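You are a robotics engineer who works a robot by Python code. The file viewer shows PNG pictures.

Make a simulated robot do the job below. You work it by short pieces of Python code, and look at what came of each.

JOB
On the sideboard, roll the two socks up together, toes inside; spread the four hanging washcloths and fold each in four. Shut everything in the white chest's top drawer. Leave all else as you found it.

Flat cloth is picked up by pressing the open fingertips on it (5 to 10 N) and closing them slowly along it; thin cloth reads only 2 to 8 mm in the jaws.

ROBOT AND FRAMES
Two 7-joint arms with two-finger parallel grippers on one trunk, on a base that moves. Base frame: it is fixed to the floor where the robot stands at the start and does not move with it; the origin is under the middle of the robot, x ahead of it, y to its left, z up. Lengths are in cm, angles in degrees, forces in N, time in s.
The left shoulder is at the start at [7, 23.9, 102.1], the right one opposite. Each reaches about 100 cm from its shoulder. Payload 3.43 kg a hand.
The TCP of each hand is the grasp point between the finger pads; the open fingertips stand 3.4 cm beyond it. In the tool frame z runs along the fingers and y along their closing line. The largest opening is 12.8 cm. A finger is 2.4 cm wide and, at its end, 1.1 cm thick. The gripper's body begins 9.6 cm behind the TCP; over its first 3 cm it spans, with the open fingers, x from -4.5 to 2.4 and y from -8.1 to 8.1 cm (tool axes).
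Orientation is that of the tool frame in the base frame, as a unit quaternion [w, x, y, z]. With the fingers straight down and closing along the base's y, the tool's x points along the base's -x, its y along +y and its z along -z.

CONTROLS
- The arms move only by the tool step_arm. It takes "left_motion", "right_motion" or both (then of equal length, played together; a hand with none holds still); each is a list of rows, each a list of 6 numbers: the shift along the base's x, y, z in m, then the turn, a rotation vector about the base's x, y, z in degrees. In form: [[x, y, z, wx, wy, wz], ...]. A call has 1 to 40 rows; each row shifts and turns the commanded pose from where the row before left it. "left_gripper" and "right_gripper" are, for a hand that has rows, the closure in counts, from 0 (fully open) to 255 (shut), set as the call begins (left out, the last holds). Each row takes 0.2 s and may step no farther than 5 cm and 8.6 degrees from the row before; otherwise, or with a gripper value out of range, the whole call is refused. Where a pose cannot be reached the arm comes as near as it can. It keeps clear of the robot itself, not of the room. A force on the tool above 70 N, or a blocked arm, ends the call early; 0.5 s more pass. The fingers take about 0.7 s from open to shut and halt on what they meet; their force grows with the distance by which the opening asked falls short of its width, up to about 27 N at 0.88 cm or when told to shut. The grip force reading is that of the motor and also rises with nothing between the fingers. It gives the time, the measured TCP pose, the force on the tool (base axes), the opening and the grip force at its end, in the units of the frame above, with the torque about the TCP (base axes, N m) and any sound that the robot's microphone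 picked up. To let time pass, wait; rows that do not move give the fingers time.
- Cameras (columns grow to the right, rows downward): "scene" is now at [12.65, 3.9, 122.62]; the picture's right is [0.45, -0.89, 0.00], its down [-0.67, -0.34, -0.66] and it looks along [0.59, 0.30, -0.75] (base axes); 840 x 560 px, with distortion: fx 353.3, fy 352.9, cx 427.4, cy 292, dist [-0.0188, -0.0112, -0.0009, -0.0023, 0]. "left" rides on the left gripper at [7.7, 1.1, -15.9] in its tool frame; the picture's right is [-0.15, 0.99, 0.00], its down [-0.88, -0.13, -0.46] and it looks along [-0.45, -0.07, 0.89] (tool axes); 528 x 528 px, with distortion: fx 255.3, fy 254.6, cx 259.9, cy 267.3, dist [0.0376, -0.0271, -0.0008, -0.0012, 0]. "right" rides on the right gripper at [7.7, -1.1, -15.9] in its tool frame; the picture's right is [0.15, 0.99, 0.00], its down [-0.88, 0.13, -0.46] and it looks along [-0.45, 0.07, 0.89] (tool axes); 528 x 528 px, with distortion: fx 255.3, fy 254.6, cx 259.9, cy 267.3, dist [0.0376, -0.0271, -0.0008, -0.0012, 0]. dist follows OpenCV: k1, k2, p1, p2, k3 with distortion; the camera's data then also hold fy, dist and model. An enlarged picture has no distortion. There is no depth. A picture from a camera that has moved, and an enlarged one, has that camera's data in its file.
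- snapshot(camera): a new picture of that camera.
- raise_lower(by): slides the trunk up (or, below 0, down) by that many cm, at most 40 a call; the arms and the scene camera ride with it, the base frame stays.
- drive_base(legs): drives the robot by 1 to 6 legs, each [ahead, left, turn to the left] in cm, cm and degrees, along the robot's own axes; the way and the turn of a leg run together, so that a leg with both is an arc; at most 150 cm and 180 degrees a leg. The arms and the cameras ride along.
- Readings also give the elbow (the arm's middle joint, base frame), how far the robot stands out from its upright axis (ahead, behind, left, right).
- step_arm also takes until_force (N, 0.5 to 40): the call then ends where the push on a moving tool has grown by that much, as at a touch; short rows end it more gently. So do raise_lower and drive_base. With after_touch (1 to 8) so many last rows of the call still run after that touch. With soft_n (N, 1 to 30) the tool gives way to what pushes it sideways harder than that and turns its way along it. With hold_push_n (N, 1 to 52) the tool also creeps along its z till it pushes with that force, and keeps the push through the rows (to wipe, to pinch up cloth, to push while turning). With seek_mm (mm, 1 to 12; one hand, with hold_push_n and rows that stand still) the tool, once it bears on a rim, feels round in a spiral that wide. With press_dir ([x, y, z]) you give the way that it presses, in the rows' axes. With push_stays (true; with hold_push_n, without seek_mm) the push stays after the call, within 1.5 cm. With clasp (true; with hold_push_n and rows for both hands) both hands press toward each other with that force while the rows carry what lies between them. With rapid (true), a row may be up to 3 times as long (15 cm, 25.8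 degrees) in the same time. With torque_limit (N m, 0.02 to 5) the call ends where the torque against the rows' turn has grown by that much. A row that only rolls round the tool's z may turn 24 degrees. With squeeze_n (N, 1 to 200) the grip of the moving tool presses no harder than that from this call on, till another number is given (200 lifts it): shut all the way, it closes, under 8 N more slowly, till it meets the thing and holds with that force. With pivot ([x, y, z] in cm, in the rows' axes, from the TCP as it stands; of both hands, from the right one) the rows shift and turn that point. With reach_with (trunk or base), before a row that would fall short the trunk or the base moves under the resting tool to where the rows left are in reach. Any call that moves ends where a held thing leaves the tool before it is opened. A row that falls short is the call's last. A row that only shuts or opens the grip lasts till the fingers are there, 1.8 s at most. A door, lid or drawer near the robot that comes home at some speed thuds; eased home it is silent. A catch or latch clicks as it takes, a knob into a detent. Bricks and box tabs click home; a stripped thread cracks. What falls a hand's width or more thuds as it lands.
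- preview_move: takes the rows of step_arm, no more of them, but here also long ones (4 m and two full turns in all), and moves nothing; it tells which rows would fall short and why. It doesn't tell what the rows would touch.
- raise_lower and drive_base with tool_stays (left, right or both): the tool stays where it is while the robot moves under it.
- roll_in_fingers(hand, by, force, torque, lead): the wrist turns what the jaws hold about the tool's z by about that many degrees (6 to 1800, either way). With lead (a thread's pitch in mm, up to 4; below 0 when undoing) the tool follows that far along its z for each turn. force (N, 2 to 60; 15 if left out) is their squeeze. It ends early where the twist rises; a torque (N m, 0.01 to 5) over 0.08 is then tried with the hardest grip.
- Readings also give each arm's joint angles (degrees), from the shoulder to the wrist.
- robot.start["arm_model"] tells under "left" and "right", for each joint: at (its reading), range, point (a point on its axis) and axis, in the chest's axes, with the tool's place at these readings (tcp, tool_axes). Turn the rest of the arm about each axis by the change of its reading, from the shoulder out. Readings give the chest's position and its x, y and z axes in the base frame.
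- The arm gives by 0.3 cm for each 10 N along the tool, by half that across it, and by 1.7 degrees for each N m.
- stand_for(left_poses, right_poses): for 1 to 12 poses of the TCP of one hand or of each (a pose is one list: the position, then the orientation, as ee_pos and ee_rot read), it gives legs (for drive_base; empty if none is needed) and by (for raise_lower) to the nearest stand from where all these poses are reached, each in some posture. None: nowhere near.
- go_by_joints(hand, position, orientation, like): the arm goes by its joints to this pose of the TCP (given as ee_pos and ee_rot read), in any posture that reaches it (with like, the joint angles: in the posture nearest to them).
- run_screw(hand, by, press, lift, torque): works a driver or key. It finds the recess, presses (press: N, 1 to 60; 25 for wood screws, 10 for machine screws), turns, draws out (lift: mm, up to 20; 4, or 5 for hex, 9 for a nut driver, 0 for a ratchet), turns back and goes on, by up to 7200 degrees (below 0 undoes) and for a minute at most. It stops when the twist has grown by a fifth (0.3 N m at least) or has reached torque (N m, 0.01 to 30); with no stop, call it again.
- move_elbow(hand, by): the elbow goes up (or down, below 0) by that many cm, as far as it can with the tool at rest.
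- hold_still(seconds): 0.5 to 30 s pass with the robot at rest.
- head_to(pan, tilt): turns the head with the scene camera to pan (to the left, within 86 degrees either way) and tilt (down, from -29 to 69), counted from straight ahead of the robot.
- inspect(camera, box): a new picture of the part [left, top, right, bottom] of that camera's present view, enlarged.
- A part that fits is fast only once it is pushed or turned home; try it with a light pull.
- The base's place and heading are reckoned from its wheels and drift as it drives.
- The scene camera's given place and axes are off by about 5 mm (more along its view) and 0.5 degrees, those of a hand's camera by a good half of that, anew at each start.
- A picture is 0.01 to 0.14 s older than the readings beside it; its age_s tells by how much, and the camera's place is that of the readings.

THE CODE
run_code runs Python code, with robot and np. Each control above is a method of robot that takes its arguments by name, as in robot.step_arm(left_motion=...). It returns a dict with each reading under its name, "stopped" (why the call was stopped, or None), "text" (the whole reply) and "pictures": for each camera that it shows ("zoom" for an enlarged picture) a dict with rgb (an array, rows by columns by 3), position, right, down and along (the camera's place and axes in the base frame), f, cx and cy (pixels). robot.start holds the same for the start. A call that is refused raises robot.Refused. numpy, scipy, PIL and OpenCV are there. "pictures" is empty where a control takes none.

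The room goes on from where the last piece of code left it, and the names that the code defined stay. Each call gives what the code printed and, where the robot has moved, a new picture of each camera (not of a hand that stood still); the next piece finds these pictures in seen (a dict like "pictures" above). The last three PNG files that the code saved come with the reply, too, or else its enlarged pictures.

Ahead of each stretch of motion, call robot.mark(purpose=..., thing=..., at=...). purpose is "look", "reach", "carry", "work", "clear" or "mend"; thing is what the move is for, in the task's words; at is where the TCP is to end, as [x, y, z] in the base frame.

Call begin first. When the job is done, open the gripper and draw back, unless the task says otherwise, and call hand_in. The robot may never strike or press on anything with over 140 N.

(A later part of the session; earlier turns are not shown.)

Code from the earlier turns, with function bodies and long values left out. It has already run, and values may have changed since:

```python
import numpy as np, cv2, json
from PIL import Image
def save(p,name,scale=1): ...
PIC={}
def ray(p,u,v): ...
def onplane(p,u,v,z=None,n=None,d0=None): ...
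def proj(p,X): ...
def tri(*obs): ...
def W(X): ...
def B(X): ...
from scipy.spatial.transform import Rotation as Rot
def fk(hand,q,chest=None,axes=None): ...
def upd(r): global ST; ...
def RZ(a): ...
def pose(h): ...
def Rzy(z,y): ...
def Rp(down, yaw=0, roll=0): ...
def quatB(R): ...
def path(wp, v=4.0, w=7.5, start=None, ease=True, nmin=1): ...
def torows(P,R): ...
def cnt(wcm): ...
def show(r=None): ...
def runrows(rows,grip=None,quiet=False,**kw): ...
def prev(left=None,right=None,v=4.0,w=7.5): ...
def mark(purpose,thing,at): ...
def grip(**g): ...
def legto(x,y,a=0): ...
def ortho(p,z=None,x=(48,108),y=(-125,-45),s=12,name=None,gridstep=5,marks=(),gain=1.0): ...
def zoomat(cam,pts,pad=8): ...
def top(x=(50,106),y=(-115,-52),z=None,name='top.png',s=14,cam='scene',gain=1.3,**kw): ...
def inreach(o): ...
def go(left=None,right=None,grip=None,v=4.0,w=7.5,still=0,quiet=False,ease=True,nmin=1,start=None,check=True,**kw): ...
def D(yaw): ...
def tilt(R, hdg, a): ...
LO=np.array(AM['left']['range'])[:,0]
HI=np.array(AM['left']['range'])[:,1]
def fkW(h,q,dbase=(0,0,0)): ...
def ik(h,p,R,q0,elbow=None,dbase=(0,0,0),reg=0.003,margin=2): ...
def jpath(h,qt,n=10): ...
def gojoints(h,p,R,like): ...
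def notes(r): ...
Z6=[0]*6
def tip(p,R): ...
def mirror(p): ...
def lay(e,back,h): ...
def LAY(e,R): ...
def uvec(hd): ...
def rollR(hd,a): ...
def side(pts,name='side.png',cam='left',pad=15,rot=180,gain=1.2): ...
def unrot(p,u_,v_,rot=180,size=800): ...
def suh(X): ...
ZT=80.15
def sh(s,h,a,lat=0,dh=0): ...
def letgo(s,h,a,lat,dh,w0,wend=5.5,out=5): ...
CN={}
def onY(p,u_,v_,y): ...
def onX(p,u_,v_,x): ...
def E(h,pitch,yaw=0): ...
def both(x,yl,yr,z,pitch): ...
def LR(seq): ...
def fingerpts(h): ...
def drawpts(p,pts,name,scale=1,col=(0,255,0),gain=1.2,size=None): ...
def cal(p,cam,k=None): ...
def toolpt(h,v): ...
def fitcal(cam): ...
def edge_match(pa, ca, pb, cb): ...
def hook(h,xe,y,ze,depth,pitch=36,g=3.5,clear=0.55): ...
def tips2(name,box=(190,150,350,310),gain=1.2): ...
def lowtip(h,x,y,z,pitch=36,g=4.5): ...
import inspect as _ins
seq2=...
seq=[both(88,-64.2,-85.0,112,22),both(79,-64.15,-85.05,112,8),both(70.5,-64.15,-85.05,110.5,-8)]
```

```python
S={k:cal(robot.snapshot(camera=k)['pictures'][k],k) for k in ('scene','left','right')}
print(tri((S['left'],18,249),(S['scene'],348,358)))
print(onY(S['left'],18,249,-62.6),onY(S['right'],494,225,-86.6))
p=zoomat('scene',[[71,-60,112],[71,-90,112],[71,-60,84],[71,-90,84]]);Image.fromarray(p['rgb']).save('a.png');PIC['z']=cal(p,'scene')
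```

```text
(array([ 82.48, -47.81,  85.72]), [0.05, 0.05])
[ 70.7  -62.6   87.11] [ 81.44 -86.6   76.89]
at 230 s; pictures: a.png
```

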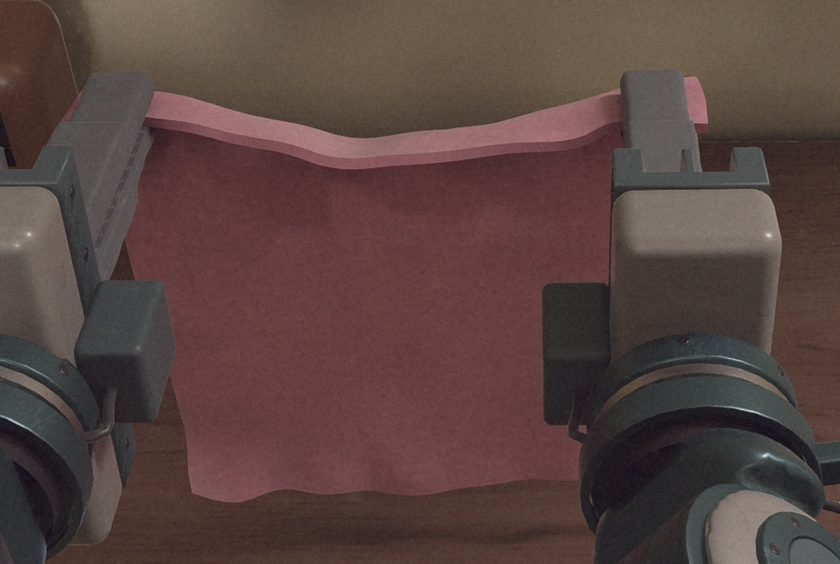

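```python
yl,yr=-81.0,-102.4
seq=[both(76,-74,-95.3,109,-15),both(84.5,yl,yr,106.8,-22),both(81.5,yl,yr,104.3,-26),both(60,yl,yr,84.3,-51),both(56.6,yl,yr,82.1,-55)]
mark('work','spread pink washcloth',seq[-1][0][0])
r=go(**LR(seq),v=[3.5,2.5,1.5,2.6,1.5])
```

```text
L p [ 54.59 -81.05  84.86] z [ 0.57  0.   -0.82] y [ 0.82 -0.    0.57] F [-0.92 -3.08 -3.8 ] w 0.32 g 16.6 q [  43   14  -88  125   10 -110    0] el [ 46. -48.  97.]
R p [  54.61 -102.38   84.89] z [ 0.57  0.   -0.82] y [-0.82  0.   -0.57] F [0.25 1.79 1.4 ] w 0.32 g 16.6 q [ 14  45 -51 140   8 -92 -26] el [  27. -132.   98.]
t 236.3 base [  9.31 -79.96] 0.4 chest z 128.05 out [48.0, 30.0, 38.0, 61.0] stopped None
at 236 s; pictures: scene, right, left
```

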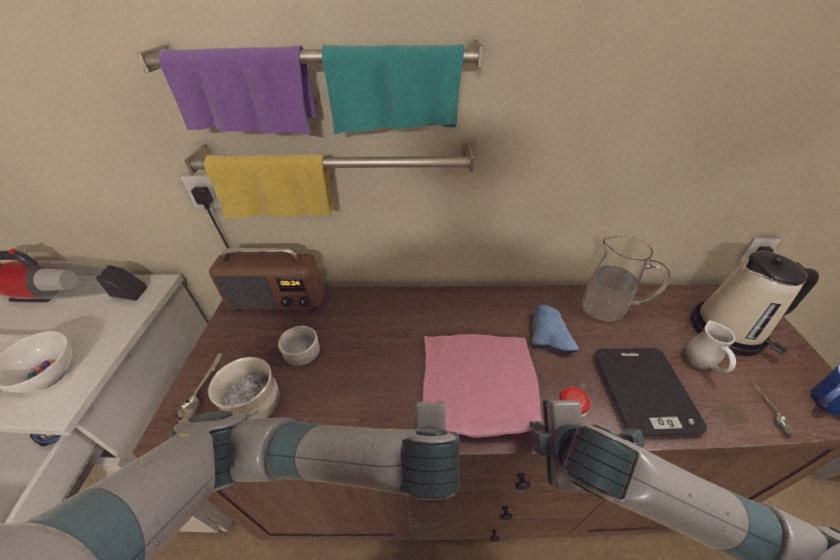

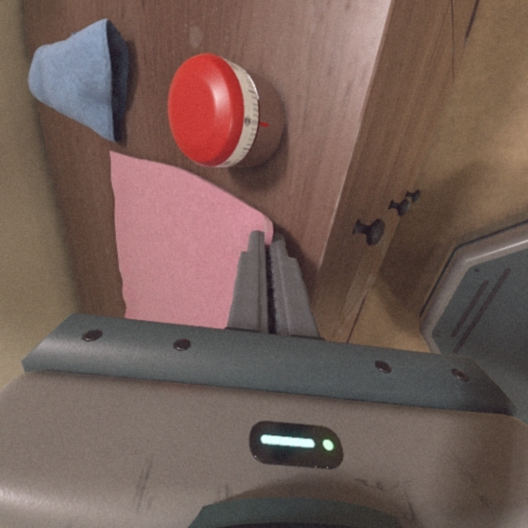

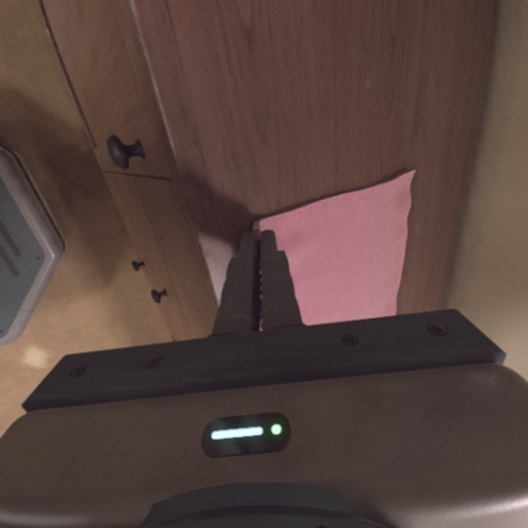

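```python
S={k:cal(robot.snapshot(camera=k)['pictures'][k],k) for k in ('scene','left','right')}
print(W(onplane(S['left'],415,170,z=ZT+.3)),W(onplane(S['right'],110,151,z=ZT+.3)))
def topc(x,y,z=None,s=20,name='top.png',gain=1.2,marks=()):
    z=ZT+.3 if z is None else z
    p=cal(zoomat('scene',[[x[0],y[0],z],[x[0],y[1],z],[x[1],y[0],z],[x[1],y[1],z]],3),'scene');PIC['top']=p
    return ortho(p,z,x,y,s,name,5,marks,gain)
raw=topc((50,86),(-110,-74))
tips2('t.png',box=(190,170,330,310))
```

```text
[ 82.22 -80.17  80.45] [  81.47 -105.67   80.45]
at 236 s; pictures: top.png, t.png
```

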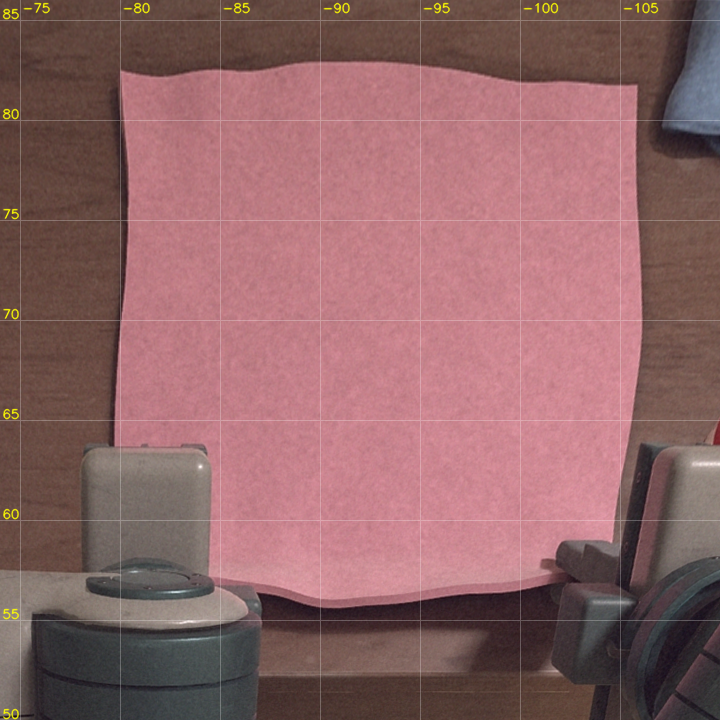

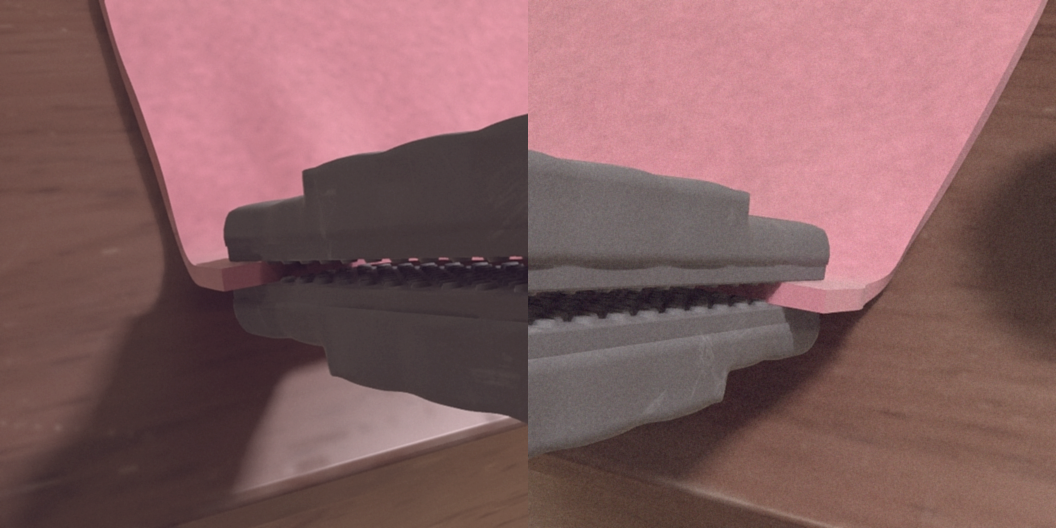

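```python
def tp(h):
    p,R=pose(h);return p+3.4*R.as_matrix()[:,2]
def T2(L,R_,h,pitch,yl=0,yr=0): return tip([L[0],L[1],ZT+h],E('left',pitch,yl)),tip([R_[0],R_[1],ZT+h],E('right',pitch,yr))
gl,gr=(81.0,-82.0),(80.6,-103.9)
s1=[both(56.3,yl,yr,82.6,-55)]
s2=[both(55.8,yl,yr,85.5,-57),T2((66,-81.5),(66,-103),9.5,-70),T2(gl,gr,4.0,-88),T2(gl,gr,2.0,-90)]
prev(**LR(s1+s2))
mark('clear','pink washcloth',s1[-1][0][0])
r=go(**LR(s1),grip={'left':4.2,'right':4.2},nmin=2,still=1,quiet=True)
mark('reach','pink washcloth',s2[-1][0][0])
r=go(**LR(s2),v=[3,4,4,2])
raw=topc((50,86),(-110,-74))
tips2('t.png',box=(170,150,350,330))
```

```text
10 rows: every row is in reach
L p [ 81.03 -82.03  85.62] z [-0.  0. -1.] y [ 1.  0. -0.] F [-2.35 -3.1  -4.  ] w 4.2 g 0.0 q [ 68   1 -77  53  65 -87 -40] el [ 57. -58. 113.]
R p [  80.58 -103.91   85.49] z [-0.01  0.   -1.  ] y [-1.   -0.    0.01] F [0.58 1.92 1.2 ] w 4.23 g 0.1 q [ 54  25 -49  72  52 -99 -58] el [  50. -120.  106.]
t 239.8 base [  9.3  -79.96] 0.4 chest z 128.11 out [78.0, 30.0, 30.0, 49.0] stopped None
at 240 s; pictures: scene, right, left, top.png, t.png
```

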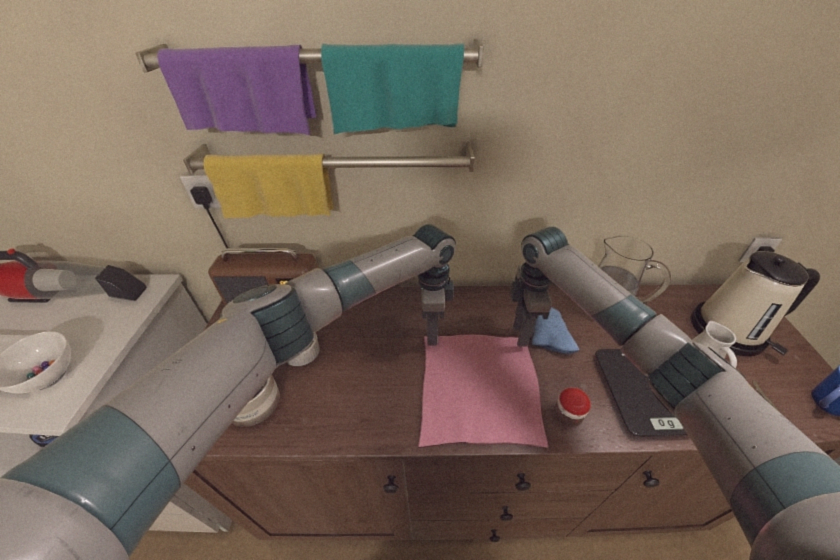

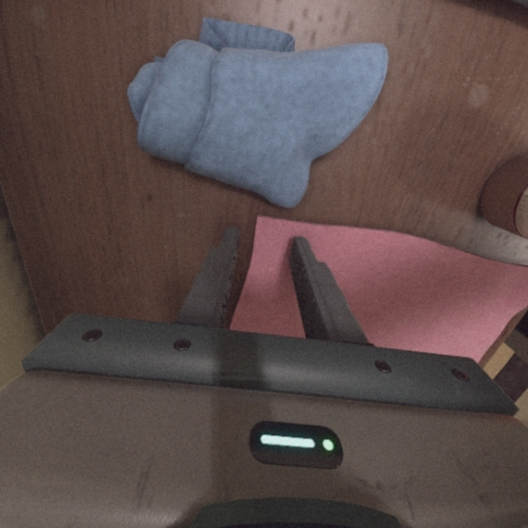

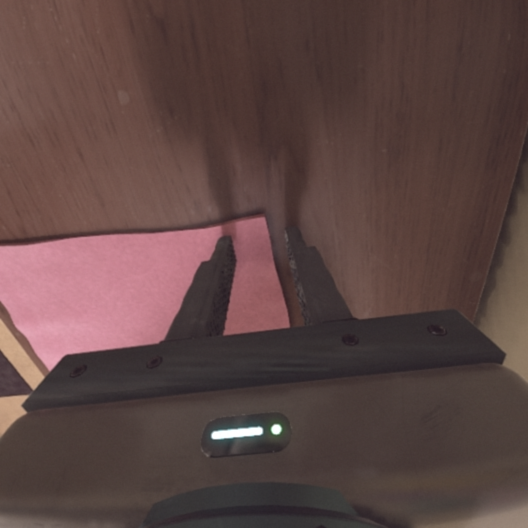

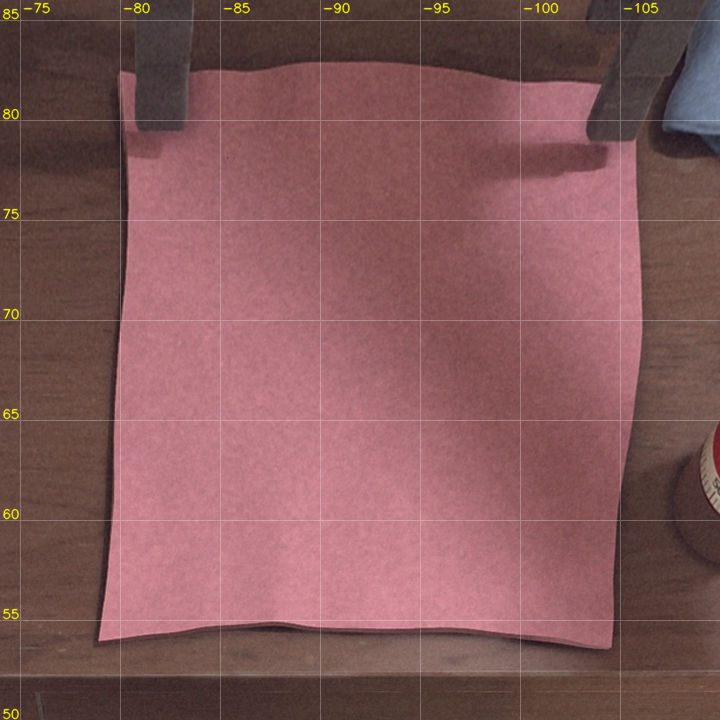

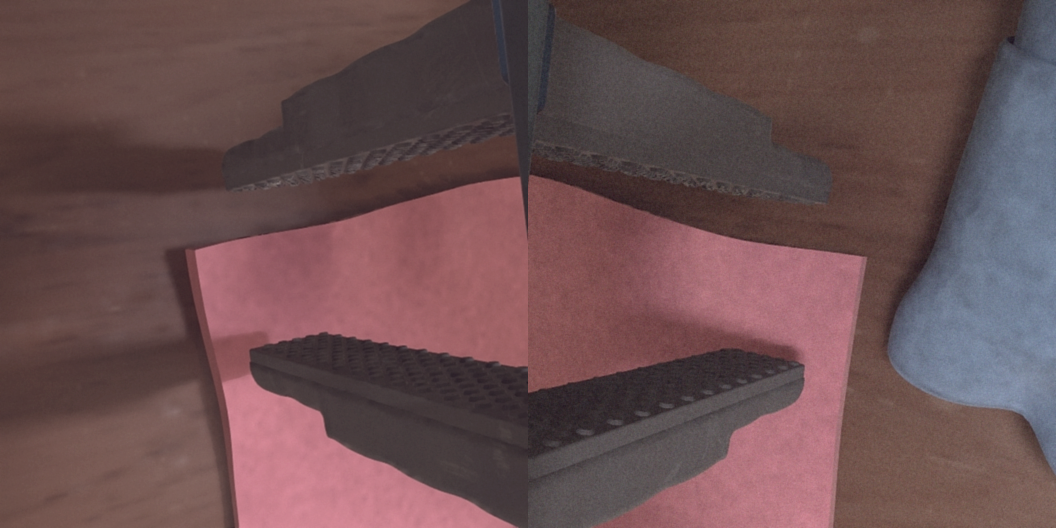

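```python
CN['pink']=dict(nl=(54.0,-78.9),nr=(53.6,-104.5),fl=(82.4,-80.0),fr=(81.8,-105.8))
s=[T2(gl,gr,0.4,-90)]
mark('reach','pink washcloth',s[-1][0][0])
r=go(**LR(s),v=1.5,quiet=True)
r=runrows({'left':[Z6]*3,'right':[Z6]*3},hold_push_n=5)
r=runrows({'left':[Z6]*6,'right':[Z6]*6},{'left':0,'right':0},hold_push_n=5,squeeze_n=20)
tips2('t.png',box=(190,170,330,310))
```

```text
L p [ 81.06 -82.04  83.7 ] z [-0.  0. -1.] y [ 1.  0. -0.] F [-2.94 -2.48  7.9 ] w 4.23 g 0.0 q [ 67   0 -77  50  64 -85 -42] el [ 56. -59. 112.]
R p [  80.58 -103.89   83.78] z [ 0.01 -0.01 -1.  ] y [-1.   -0.   -0.01] F [0.88 0.84 3.7 ] w 4.2 g 0.1 q [ 53  25 -50  71  51 -97 -58] el [  50. -119.  106.]
t 241.8 base [  9.3  -79.96] 0.4 chest z 128.13 out [78.0, 30.0, 30.0, 48.0] stopped None
L p [ 80.99 -82.07  83.73] z [-0.  0. -1.] y [ 1.  0. -0.] F [-3.88 -2.6   4.2 ] w 0.45 g 17.2 q [ 67   0 -77  50  64 -85 -41] el [ 56. -59. 112.]
R p [  80.6  -103.86   83.73] z [-0. -0. -1.] y [-1.  0.  0.] F [-1.    2.14  5.5 ] w 0.45 g 17.1 q [ 53  24 -50  70  51 -97 -58] el [  50. -119.  106.]
t 244.6 base [  9.31 -79.96] 0.4 chest z 128.11 out [78.0, 30.0, 30.0, 48.0] stopped None
at 245 s; pictures: scene, right, left, t.png
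```

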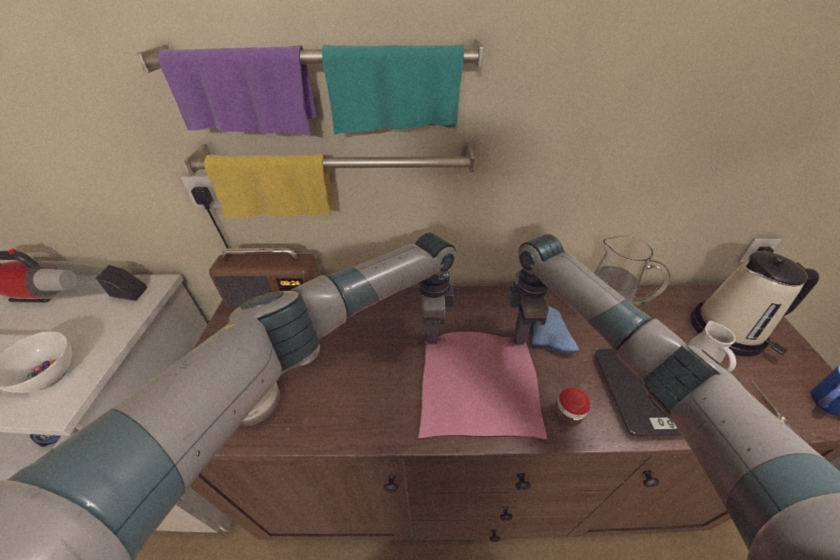

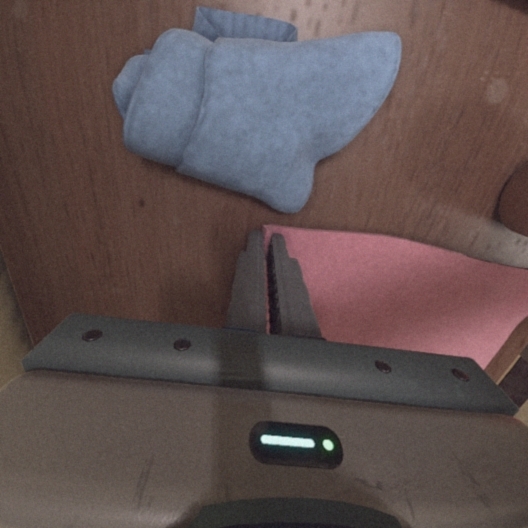

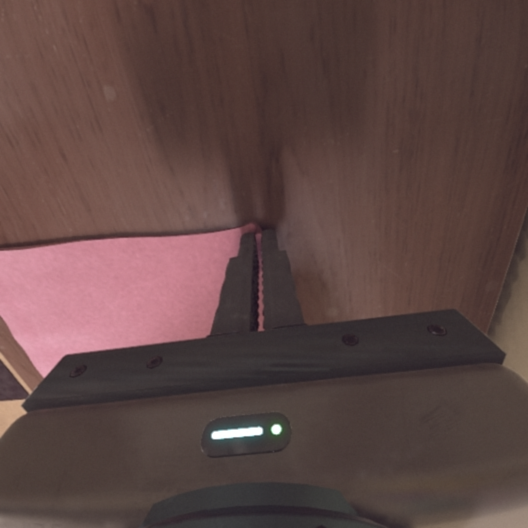

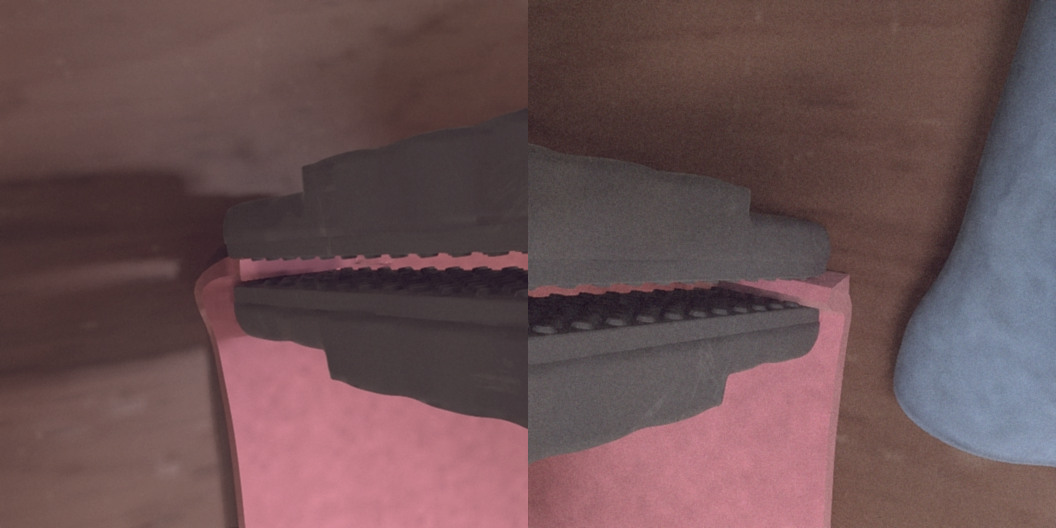

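```python
raw=topc((50,86),(-110,-74))
tips2('t.png',box=(225,200,305,280),gain=1.5)
```

```text
at 245 s; pictures: top.png, t.png
```

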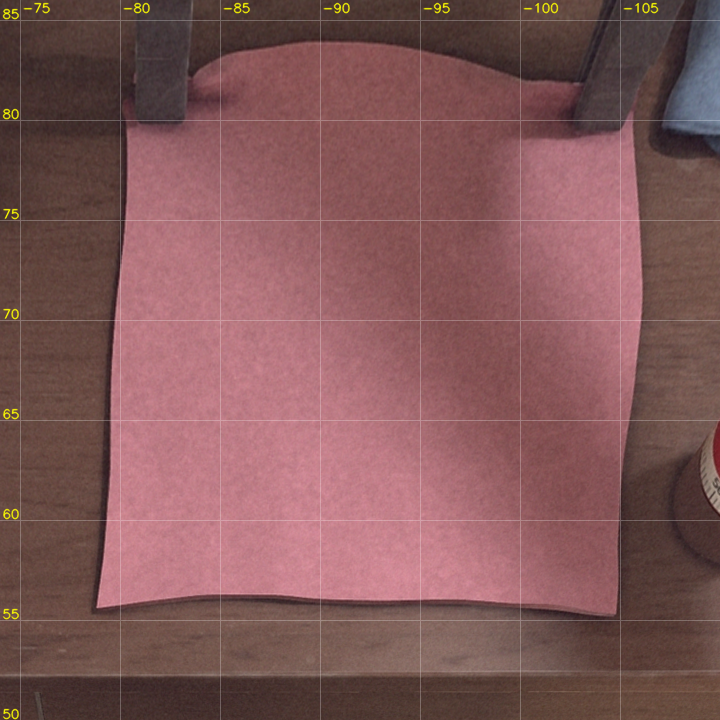

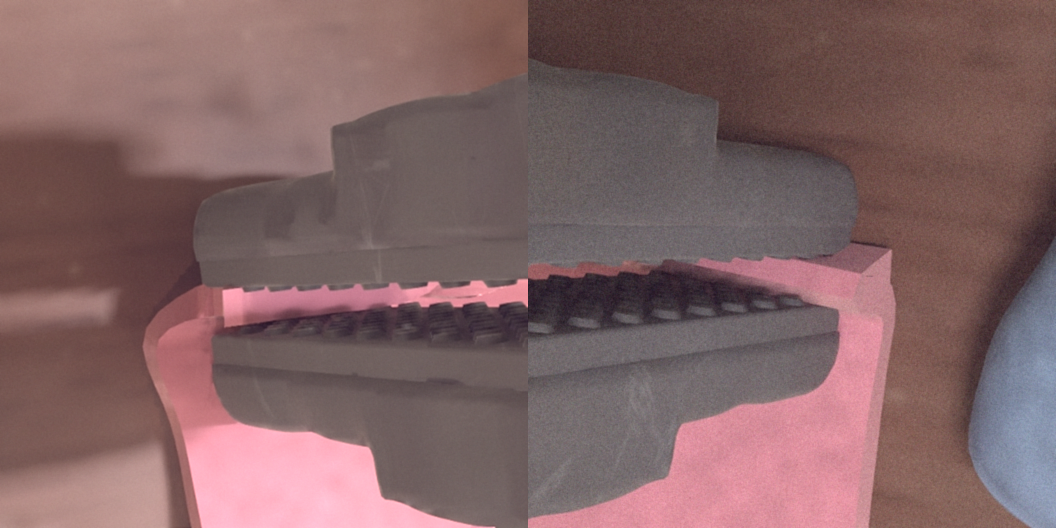

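```python
def fold1(a0,b0,a1,b1,hend=2.3,pend=-50,peak=9.5):
    a0,b0,a1,b1=map(np.array,(a0,b0,a1,b1))
    f=lambda t,h,p:T2(a0+(a1-a0)*t,b0+(b1-b0)*t,h,p)
    return [f(.1,3.2,-87),f(.5,peak,-70),f(.86,4.8,pend-5),f(1,hend,pend)]
e1,e2=(59.2,-80.8),(58.7,-102.8)
seq=fold1(gl,gr,e1,e2)
mark('work','fold pink washcloth',seq[-1][0][0])
r=go(**LR(seq),v=[2,3,3,1.5])
raw=topc((50,86),(-110,-74))
tips2('t.png',box=(170,150,350,330))
```

```text
L p [ 56.98 -80.71  84.63] z [ 0.65 -0.01 -0.76] y [ 0.76 -0.    0.65] F [-0.68 -2.92 -3.4 ] w 0.35 g 14.5 q [  54   15 -100  123   11 -105   13] el [ 50. -48. 103.]
R p [  56.46 -102.8    84.87] z [ 0.64  0.   -0.76] y [-0.76  0.   -0.64] F [-0.1   1.55  1.7 ] w 0.42 g 16.9 q [ 16  47 -55 138   2 -86 -23] el [  27. -133.   99.]
t 247.7 base [  9.31 -79.96] 0.4 chest z 128.07 out [50.0, 30.0, 39.0, 62.0] stopped None
at 248 s; pictures: scene, right, left, top.png, t.png
```

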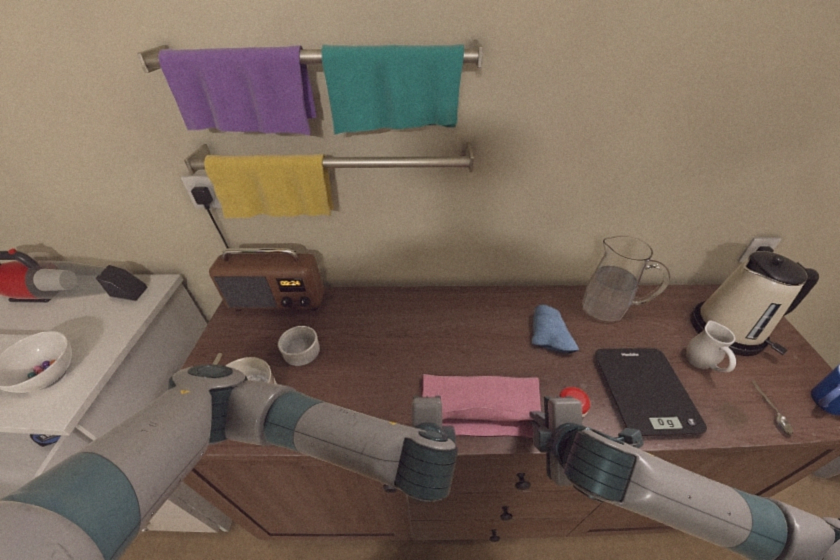

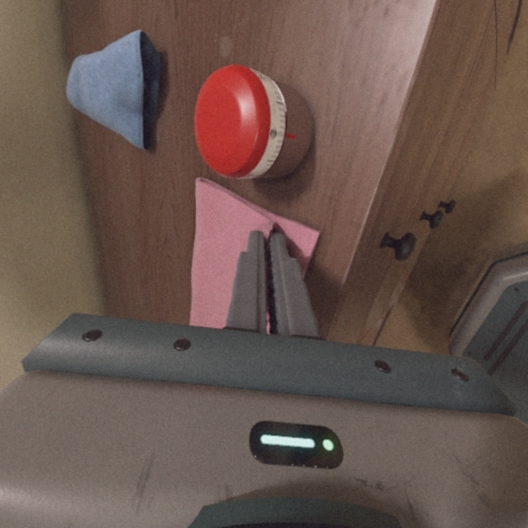

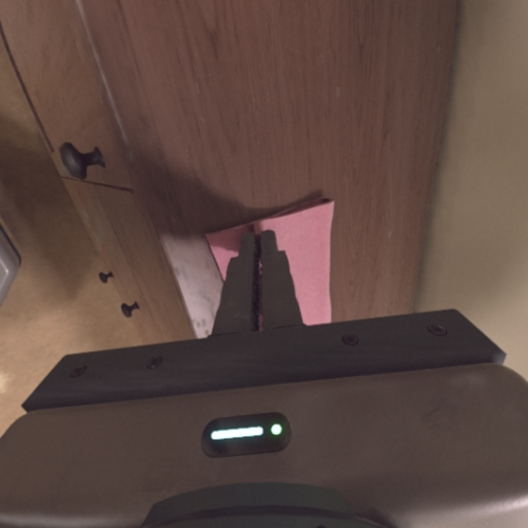

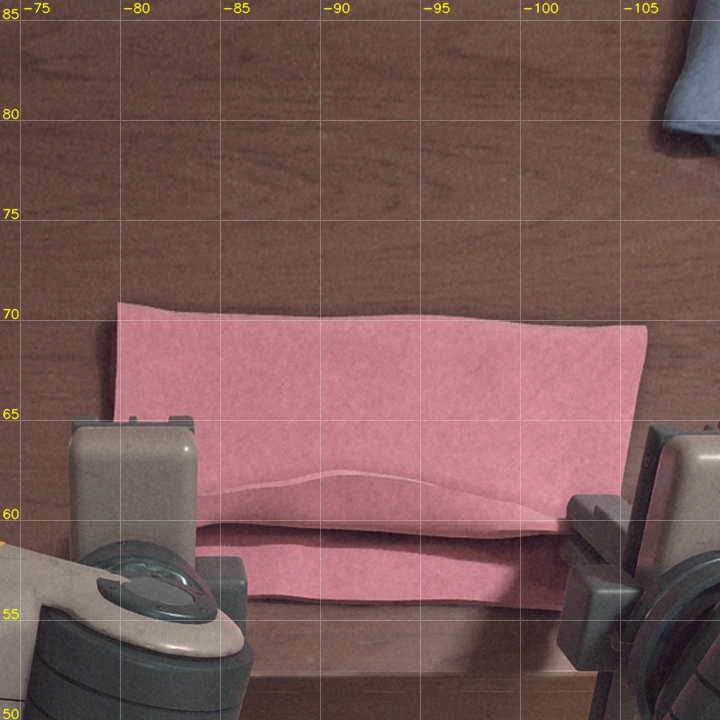

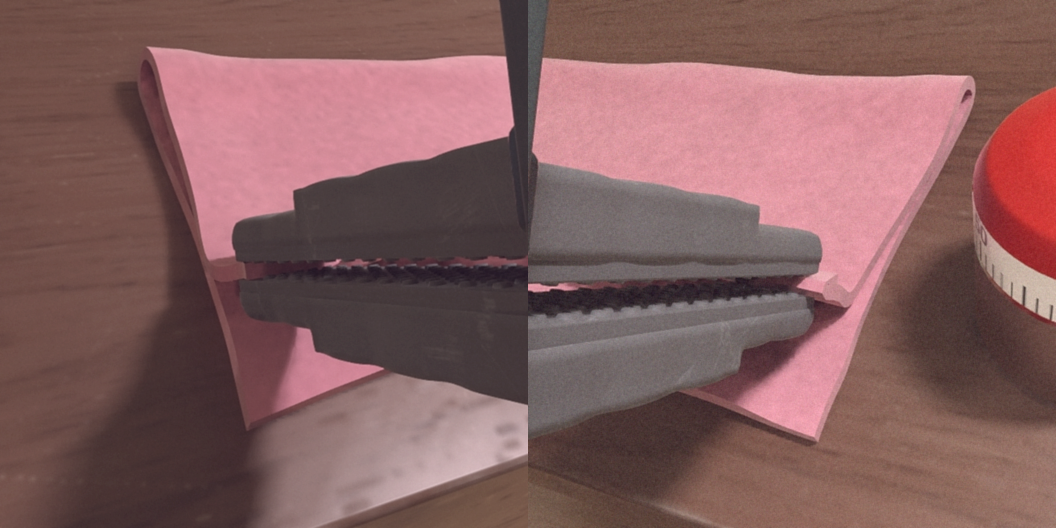

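```python
S={k:cal(robot.snapshot(camera=k)['pictures'][k],k) for k in ('scene','left','right')}
pr=cal(zoomat('right',[[54,-100,80],[72,-100,80],[54,-118,80],[72,-118,86],[58,-116,87]],5),'right')
ps=cal(zoomat('scene',[[54,-100,80],[72,-100,80],[54,-118,80],[72,-118,86]],5),'scene')
def circ(p,c,r_,z,im,col):
    a=np.radians(np.arange(0,361,10));P=np.stack([c[0]+r_*np.cos(a),c[1]+r_*np.sin(a),np.full_like(a,z)],1)
    cv2.polylines(im,[np.round(proj(p,B(P))).astype(np.int32)],False,col,1,cv2.LINE_AA)
def drawtimer(c,r_,zs):
    ims=[]
    for p in (pr,ps):
        im=np.ascontiguousarray(p['rgb'].copy())
        for z in zs: circ(p,c,r_,z,im,(0,255,0))
        ims.append(im[:528] if im.shape[0]>528 else im)
    Image.fromarray(np.hstack(ims)).save('a.png')
drawtimer((62,-111.5),3.3,(80.2,83,85))
```

```text
at 248 s; pictures: a.png
```

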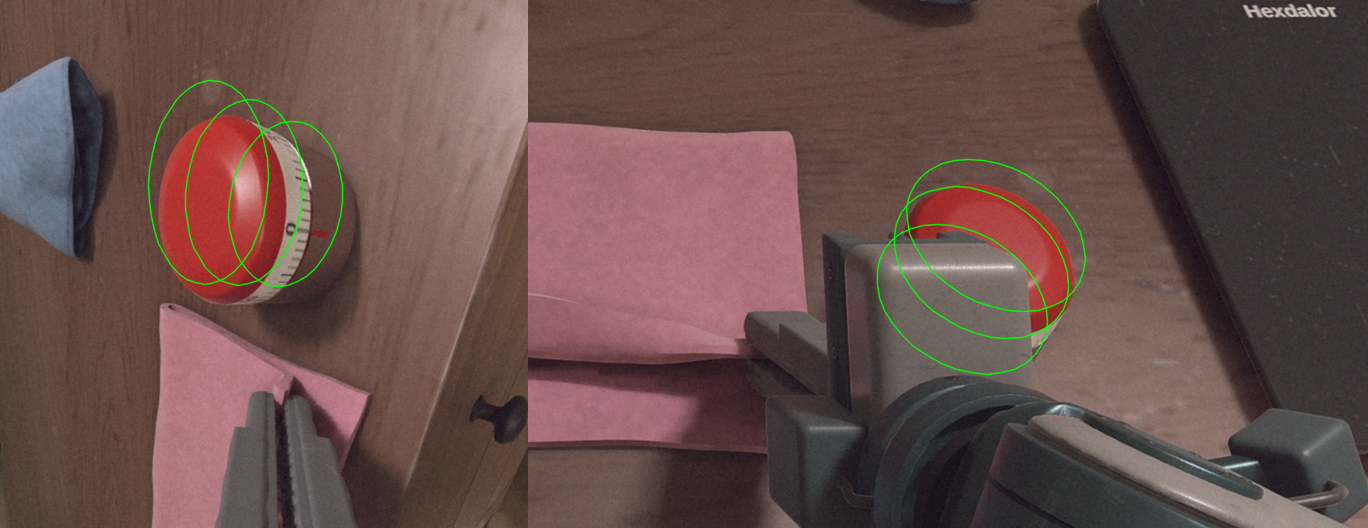

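```python
drawtimer((61.3,-110.7),3.25,(80.2,82.3,84))
```

```text
at 248 s; pictures: a.png
```

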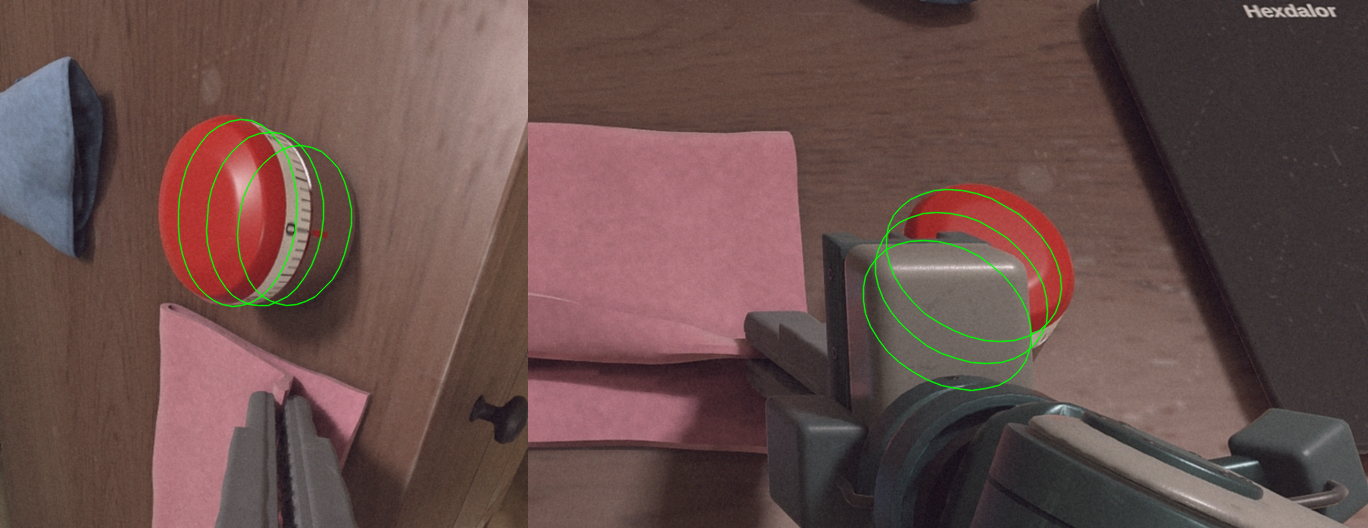

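```python
def rel1(a,b,h,p0,p1,g=4.2):
    # open with the lower finger nearly at rest, then draw it back from under the flap
    n=np.array([np.sin(np.radians(-p1)),np.cos(np.radians(p1))])*(g/2-.2)
    a,b=np.array(a),np.array(b);dx=np.array([1,0])
    s1=[T2(a+dx*(n[0]-.5),b+dx*(n[0]-.5),h+n[1]-.2,p1)]
    s2=[T2(a+dx*(n[0]-3.2),b+dx*(n[0]-3.2),h+n[1]+.6,p1),T2(a+dx*(n[0]-4.2),b+dx*(n[0]-4.2),h+n[1]+5,p1-8)]
    return s1,s2
s1,s2=rel1(e1,e2,2.3,-50,-44)
prev(**LR(s1+s2))
mark('clear','pink washcloth',s2[-1][0][0])
r=go(**LR(s1),grip={'left':4.2,'right':4.2},nmin=2,still=1,quiet=True)
r=go(**LR(s2),v=[1.8,3])
raw=topc((50,80),(-110,-74))
tips2('t.png',box=(170,150,350,330))
```

```text
4 rows: right hand would fall short: row 3, 4 (row 3: joint 4 at its end (1 is at the shoulder); short by 1.6 cm and 3.0 degrees; the last pose is in reach with the trunk moved by 5.0 cm; with reach_with the robot looks for a place from which the rows are in reach)
Traceback (most recent call last):
  File "code92", line 12, in <module>
    r=go(**LR(s2),v=[1.8,3])
  File "code15", line 13, in go
    if not ok: raise RuntimeError('not moved: '+t)
               ^^^^^^^^^^^^^^^^^^^^^^^^^^^^^^^^^^^
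RuntimeError: not moved: right hand would fall short: row 4, 5 (row 4: joint 4 at its end (1 is at the shoulder); short by 2.3 cm and 3.0 degrees; the last pose is in reach with the trunk moved by 5.0 cm; with reach_with the robot looks for a place from which the rows are in reach)
at 249 s; pictures: scene, right, left
```

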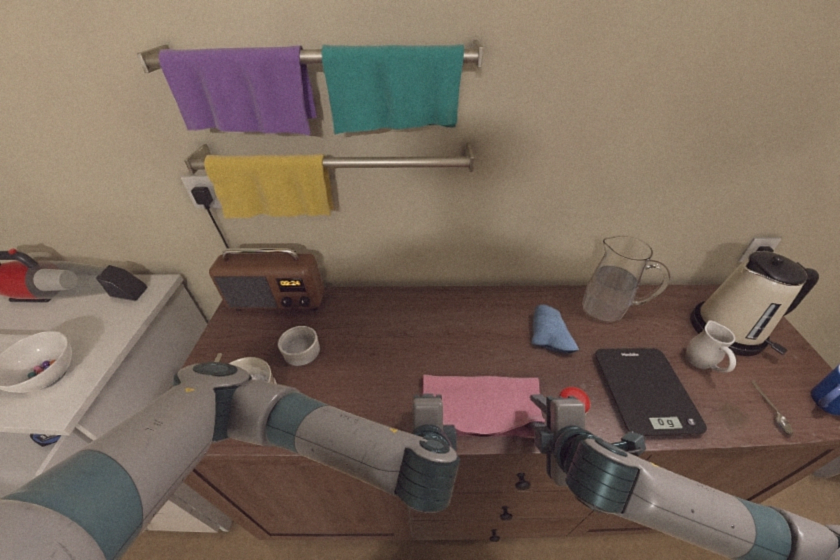

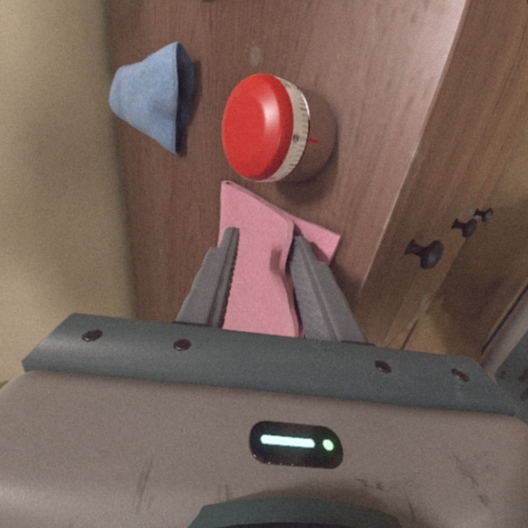

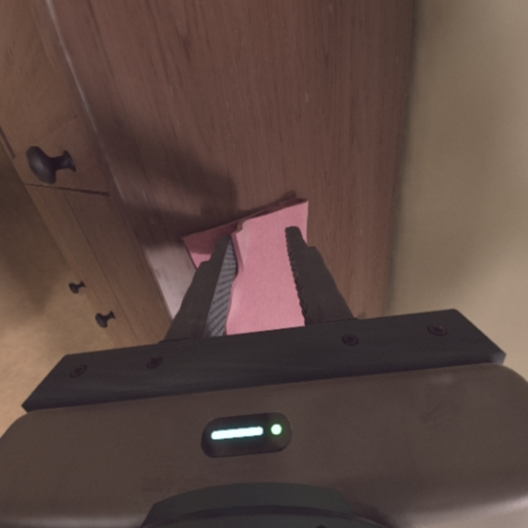

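```python
def F(R0,x,y,h,a): return tip([x,y,ZT+h],tilt(R0,90,a))
a,b=np.array(e1),np.array(e2);dx=np.array([1,0])
s2=[T2(a-dx*1.7,b-dx*1.7,4.4,-52),T2(a-dx*2.6,b-dx*2.6,8.5,-66)]
Lw=[tip([58,-70,ZT+14],Rp(82,-25)*RZ(0)*Rot.identity()),None]
Lseq=[s[0] for s in s2]+[tip([58,-70,ZT+13],tilt(D(-125),0,8)),tip([59,-62,ZT+15],D(-165)),tip([59,-61,ZT+15],D(-180))]
Rseq=[s[1] for s in s2]+[tip([59,-94,ZT+9.5],tilt(D(55),0,10)),tip([62,-82.5,ZT+6],D(10)),F(D(0),62.5,-80.8,3,-5)]
prev(left=Lseq,right=Rseq)
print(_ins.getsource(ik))
for h,sq in(('left',Lseq),('right',Rseq)):
    q=None
    print(h,ik(h,*sq[-1]))
```

```text
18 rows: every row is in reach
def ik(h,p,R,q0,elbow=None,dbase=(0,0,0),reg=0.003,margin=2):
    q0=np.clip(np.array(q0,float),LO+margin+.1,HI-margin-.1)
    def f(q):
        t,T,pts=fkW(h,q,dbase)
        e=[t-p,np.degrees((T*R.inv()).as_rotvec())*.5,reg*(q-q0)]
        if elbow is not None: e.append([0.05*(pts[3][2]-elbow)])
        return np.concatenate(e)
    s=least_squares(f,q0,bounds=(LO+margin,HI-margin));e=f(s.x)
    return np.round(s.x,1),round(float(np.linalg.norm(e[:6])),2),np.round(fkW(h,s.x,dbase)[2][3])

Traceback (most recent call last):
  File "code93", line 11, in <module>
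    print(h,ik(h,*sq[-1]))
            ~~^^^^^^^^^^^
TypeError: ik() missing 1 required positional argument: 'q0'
at 249 s; pictures: scene
```

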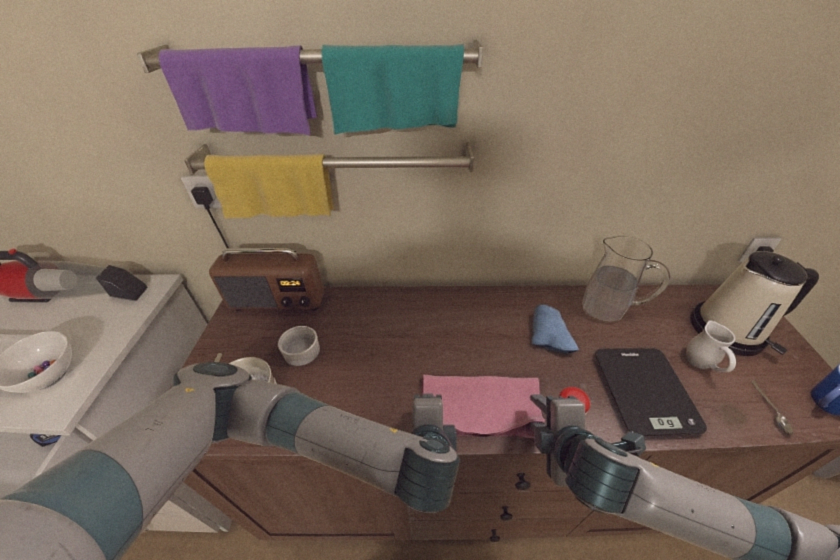

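```python
print(LO,HI)
qL=np.array([54,15,-100,123,11,-105,13.])
q=qL
for nm,(p,R),db in [('aside',Lseq[-1],(0,0,0)),('pick',F(D(-180),62.5,-91,0.5,-12),(0,0,0)),('lift',tip([58,-70,102],D(-150)),(0,0,0)),
   ('mid',tip([50,-20,104],D(-90)),(0,22,0)),('mid2',tip([46,10,102],D(-40)),(0,22,0)),('over',tip([44,33,100],tilt(D(0),90,25)),(0,22,0)),('in0',tip([44,33,84],tilt(D(0),90,30)),(0,22,0)),('in',tip([44,18,71],tilt(D(0),90,35)),(0,22,0))]:
    q,e,el=ik('left',p,R,q,dbase=db);print(nm,q,e,el)
print(np.round(fkW('left',qL)[2],1))
```

```text
[ -66.  -23. -147.    2. -164. -115. -172.] [170. 147. 147. 144. 164. 115. 172.]
aside [  71.5   43.3  -76.6  122.9   79.   -97.4 -103. ] 0.0 [ 48. -29. 118.]
pick [ 60.2   8.9 -83.1  92.   62.8 -80.5 -99.9] 0.0 [ 54. -53. 107.]
lift [  78.7   30.4  -74.7  122.    86.8 -103.   -60.4] 0.0 [ 54. -37. 122.]
mid [ 77.9  76.2 -70.7 134.8  93.3 -97.2 -32.1] 0.0 [ 30.   7. 127.]
mid2 [ 75.5 100.2 -77.4 102.9  92.3 -87.8 -37.4] 0.0 [ 12.   8. 130.]
over [ 72.1  98.8 -82.4  81.7  69.6 -74.  -12.1] 0.0 [ 13.   8. 130.]
in0 [ 59.1  90.7 -96.1  77.7  62.  -51.4   6.7] 0.0 [ 18.   8. 127.]
in [  46.7   79.  -100.5   92.9   36.   -59.2   48.2] 0.0 [ 24.   7. 120.]
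[[ 16.7 -64.  128.2]
 [ 16.6 -56.4 128.2]
 [ 26.7 -53.  120.9]
 [ 50.4 -48.1 103. ]
 [ 49.2 -59.2 101.6]
 [ 41.6 -80.8 103. ]
 [ 45.1 -80.8  98.8]]
at 249 s; pictures: none, as the robot has not moved
```

```python
mark('clear','pink washcloth',Rseq[1][0])
r=go(left=Lseq[:2],right=Rseq[:2],v=[1.8,3],ease=False,quiet=True)
mark('reach','pink washcloth',Rseq[-1][0])
r=go(left=Lseq[2:],right=Rseq[2:],v=[4,4,3],w=8,grip={'right':4.6})
raw=topc((50,80),(-110,-74))
def hz(h,name='h.png',box=(150,130,370,350),gain=1.3):
    p=robot.inspect(camera=h,box=list(box))['pictures']['zoom'];PIC['z'+h]=cal(p,h)
    Image.fromarray(np.clip(p['rgb']*gain,0,255).astype(np.uint8)).resize((800,800),Image.LANCZOS).save(name)
hz('right')
```

```text
L p [ 59.01 -60.96  98.54] z [-0. -0. -1.] y [ 0. -1.  0.] F [-2.7  -4.87 -5.9 ] w 4.23 g 0.1 q [  84   44  -92  124   83  -87 -100] el [ 49. -29. 124.]
R p [ 62.51 -80.52  86.53] z [ 0.   -0.09 -1.  ] y [ 0.    1.   -0.09] F [ 0.59 -0.12  0.6 ] w 4.62 g 0.0 q [  61   15  -80  100   62 -101   82] el [  54. -111.  108.]
t 254.4 base [  9.31 -79.96] 0.4 chest z 128.02 out [60.0, 30.0, 58.0, 38.0] stopped None
at 254 s; pictures: scene, right, left, top.png, h.png
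```

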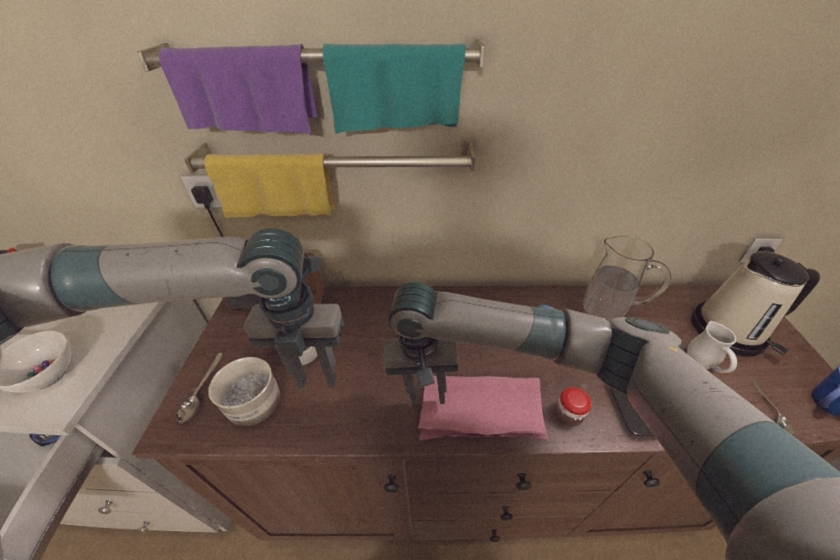

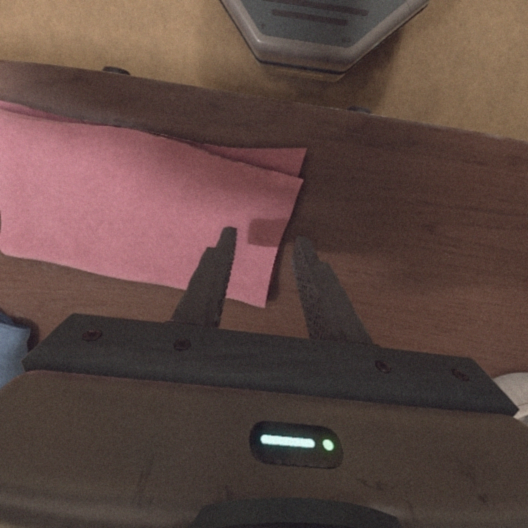

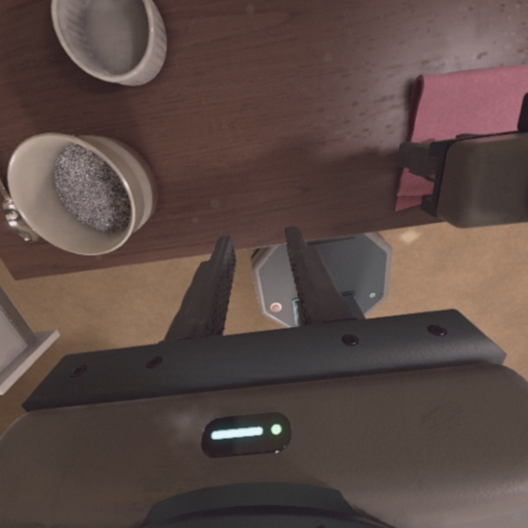

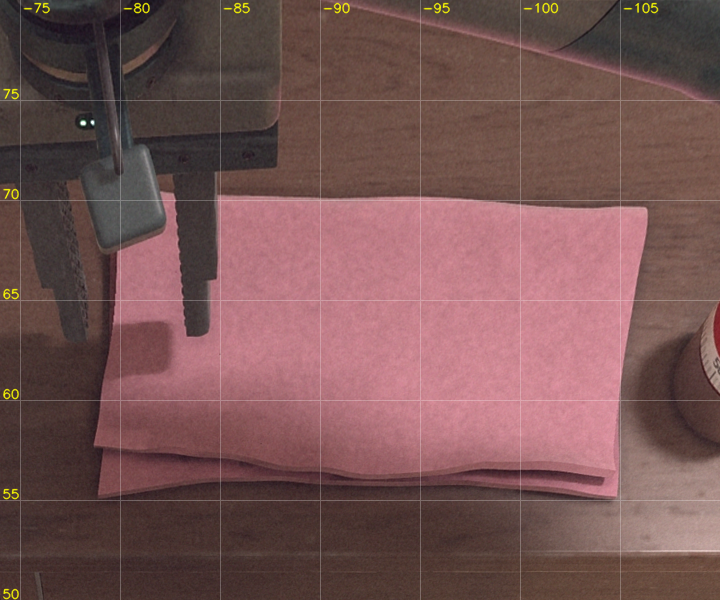

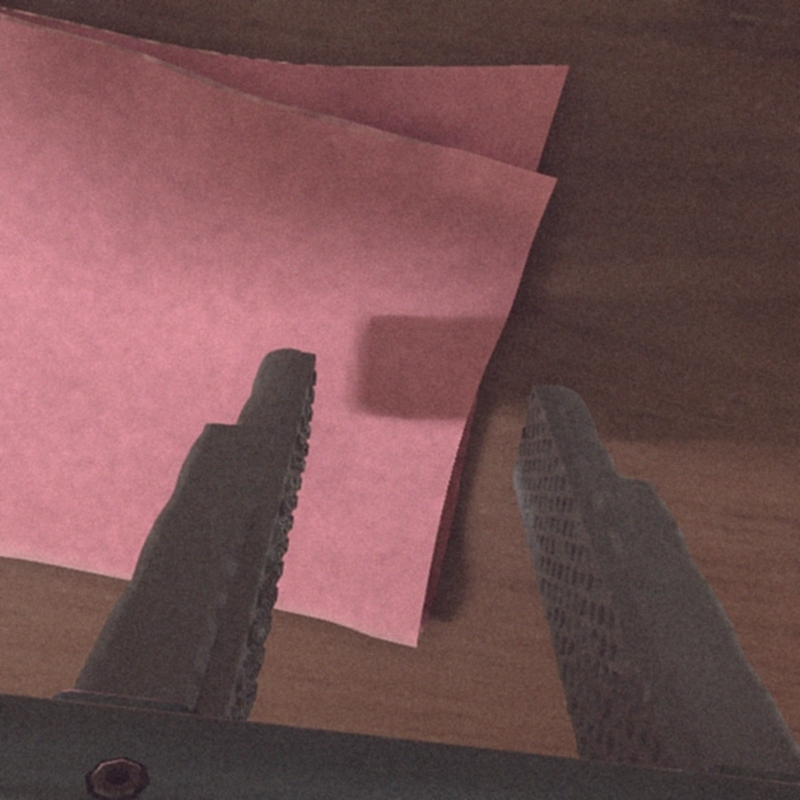

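```python
p=zoomat('scene',[[54,-94,80],[54,-107,80],[60,-107,82]],3);Image.fromarray(np.clip(p['rgb']*1.3,0,255).astype(np.uint8)).save('a.png')
p=zoomat('right',[[54,-94,80],[54,-107,80],[62,-107,82]],3);Image.fromarray(np.clip(p['rgb']*1.3,0,255).astype(np.uint8)).save('b.png')
```

```text
at 254 s; pictures: a.png, b.png
```

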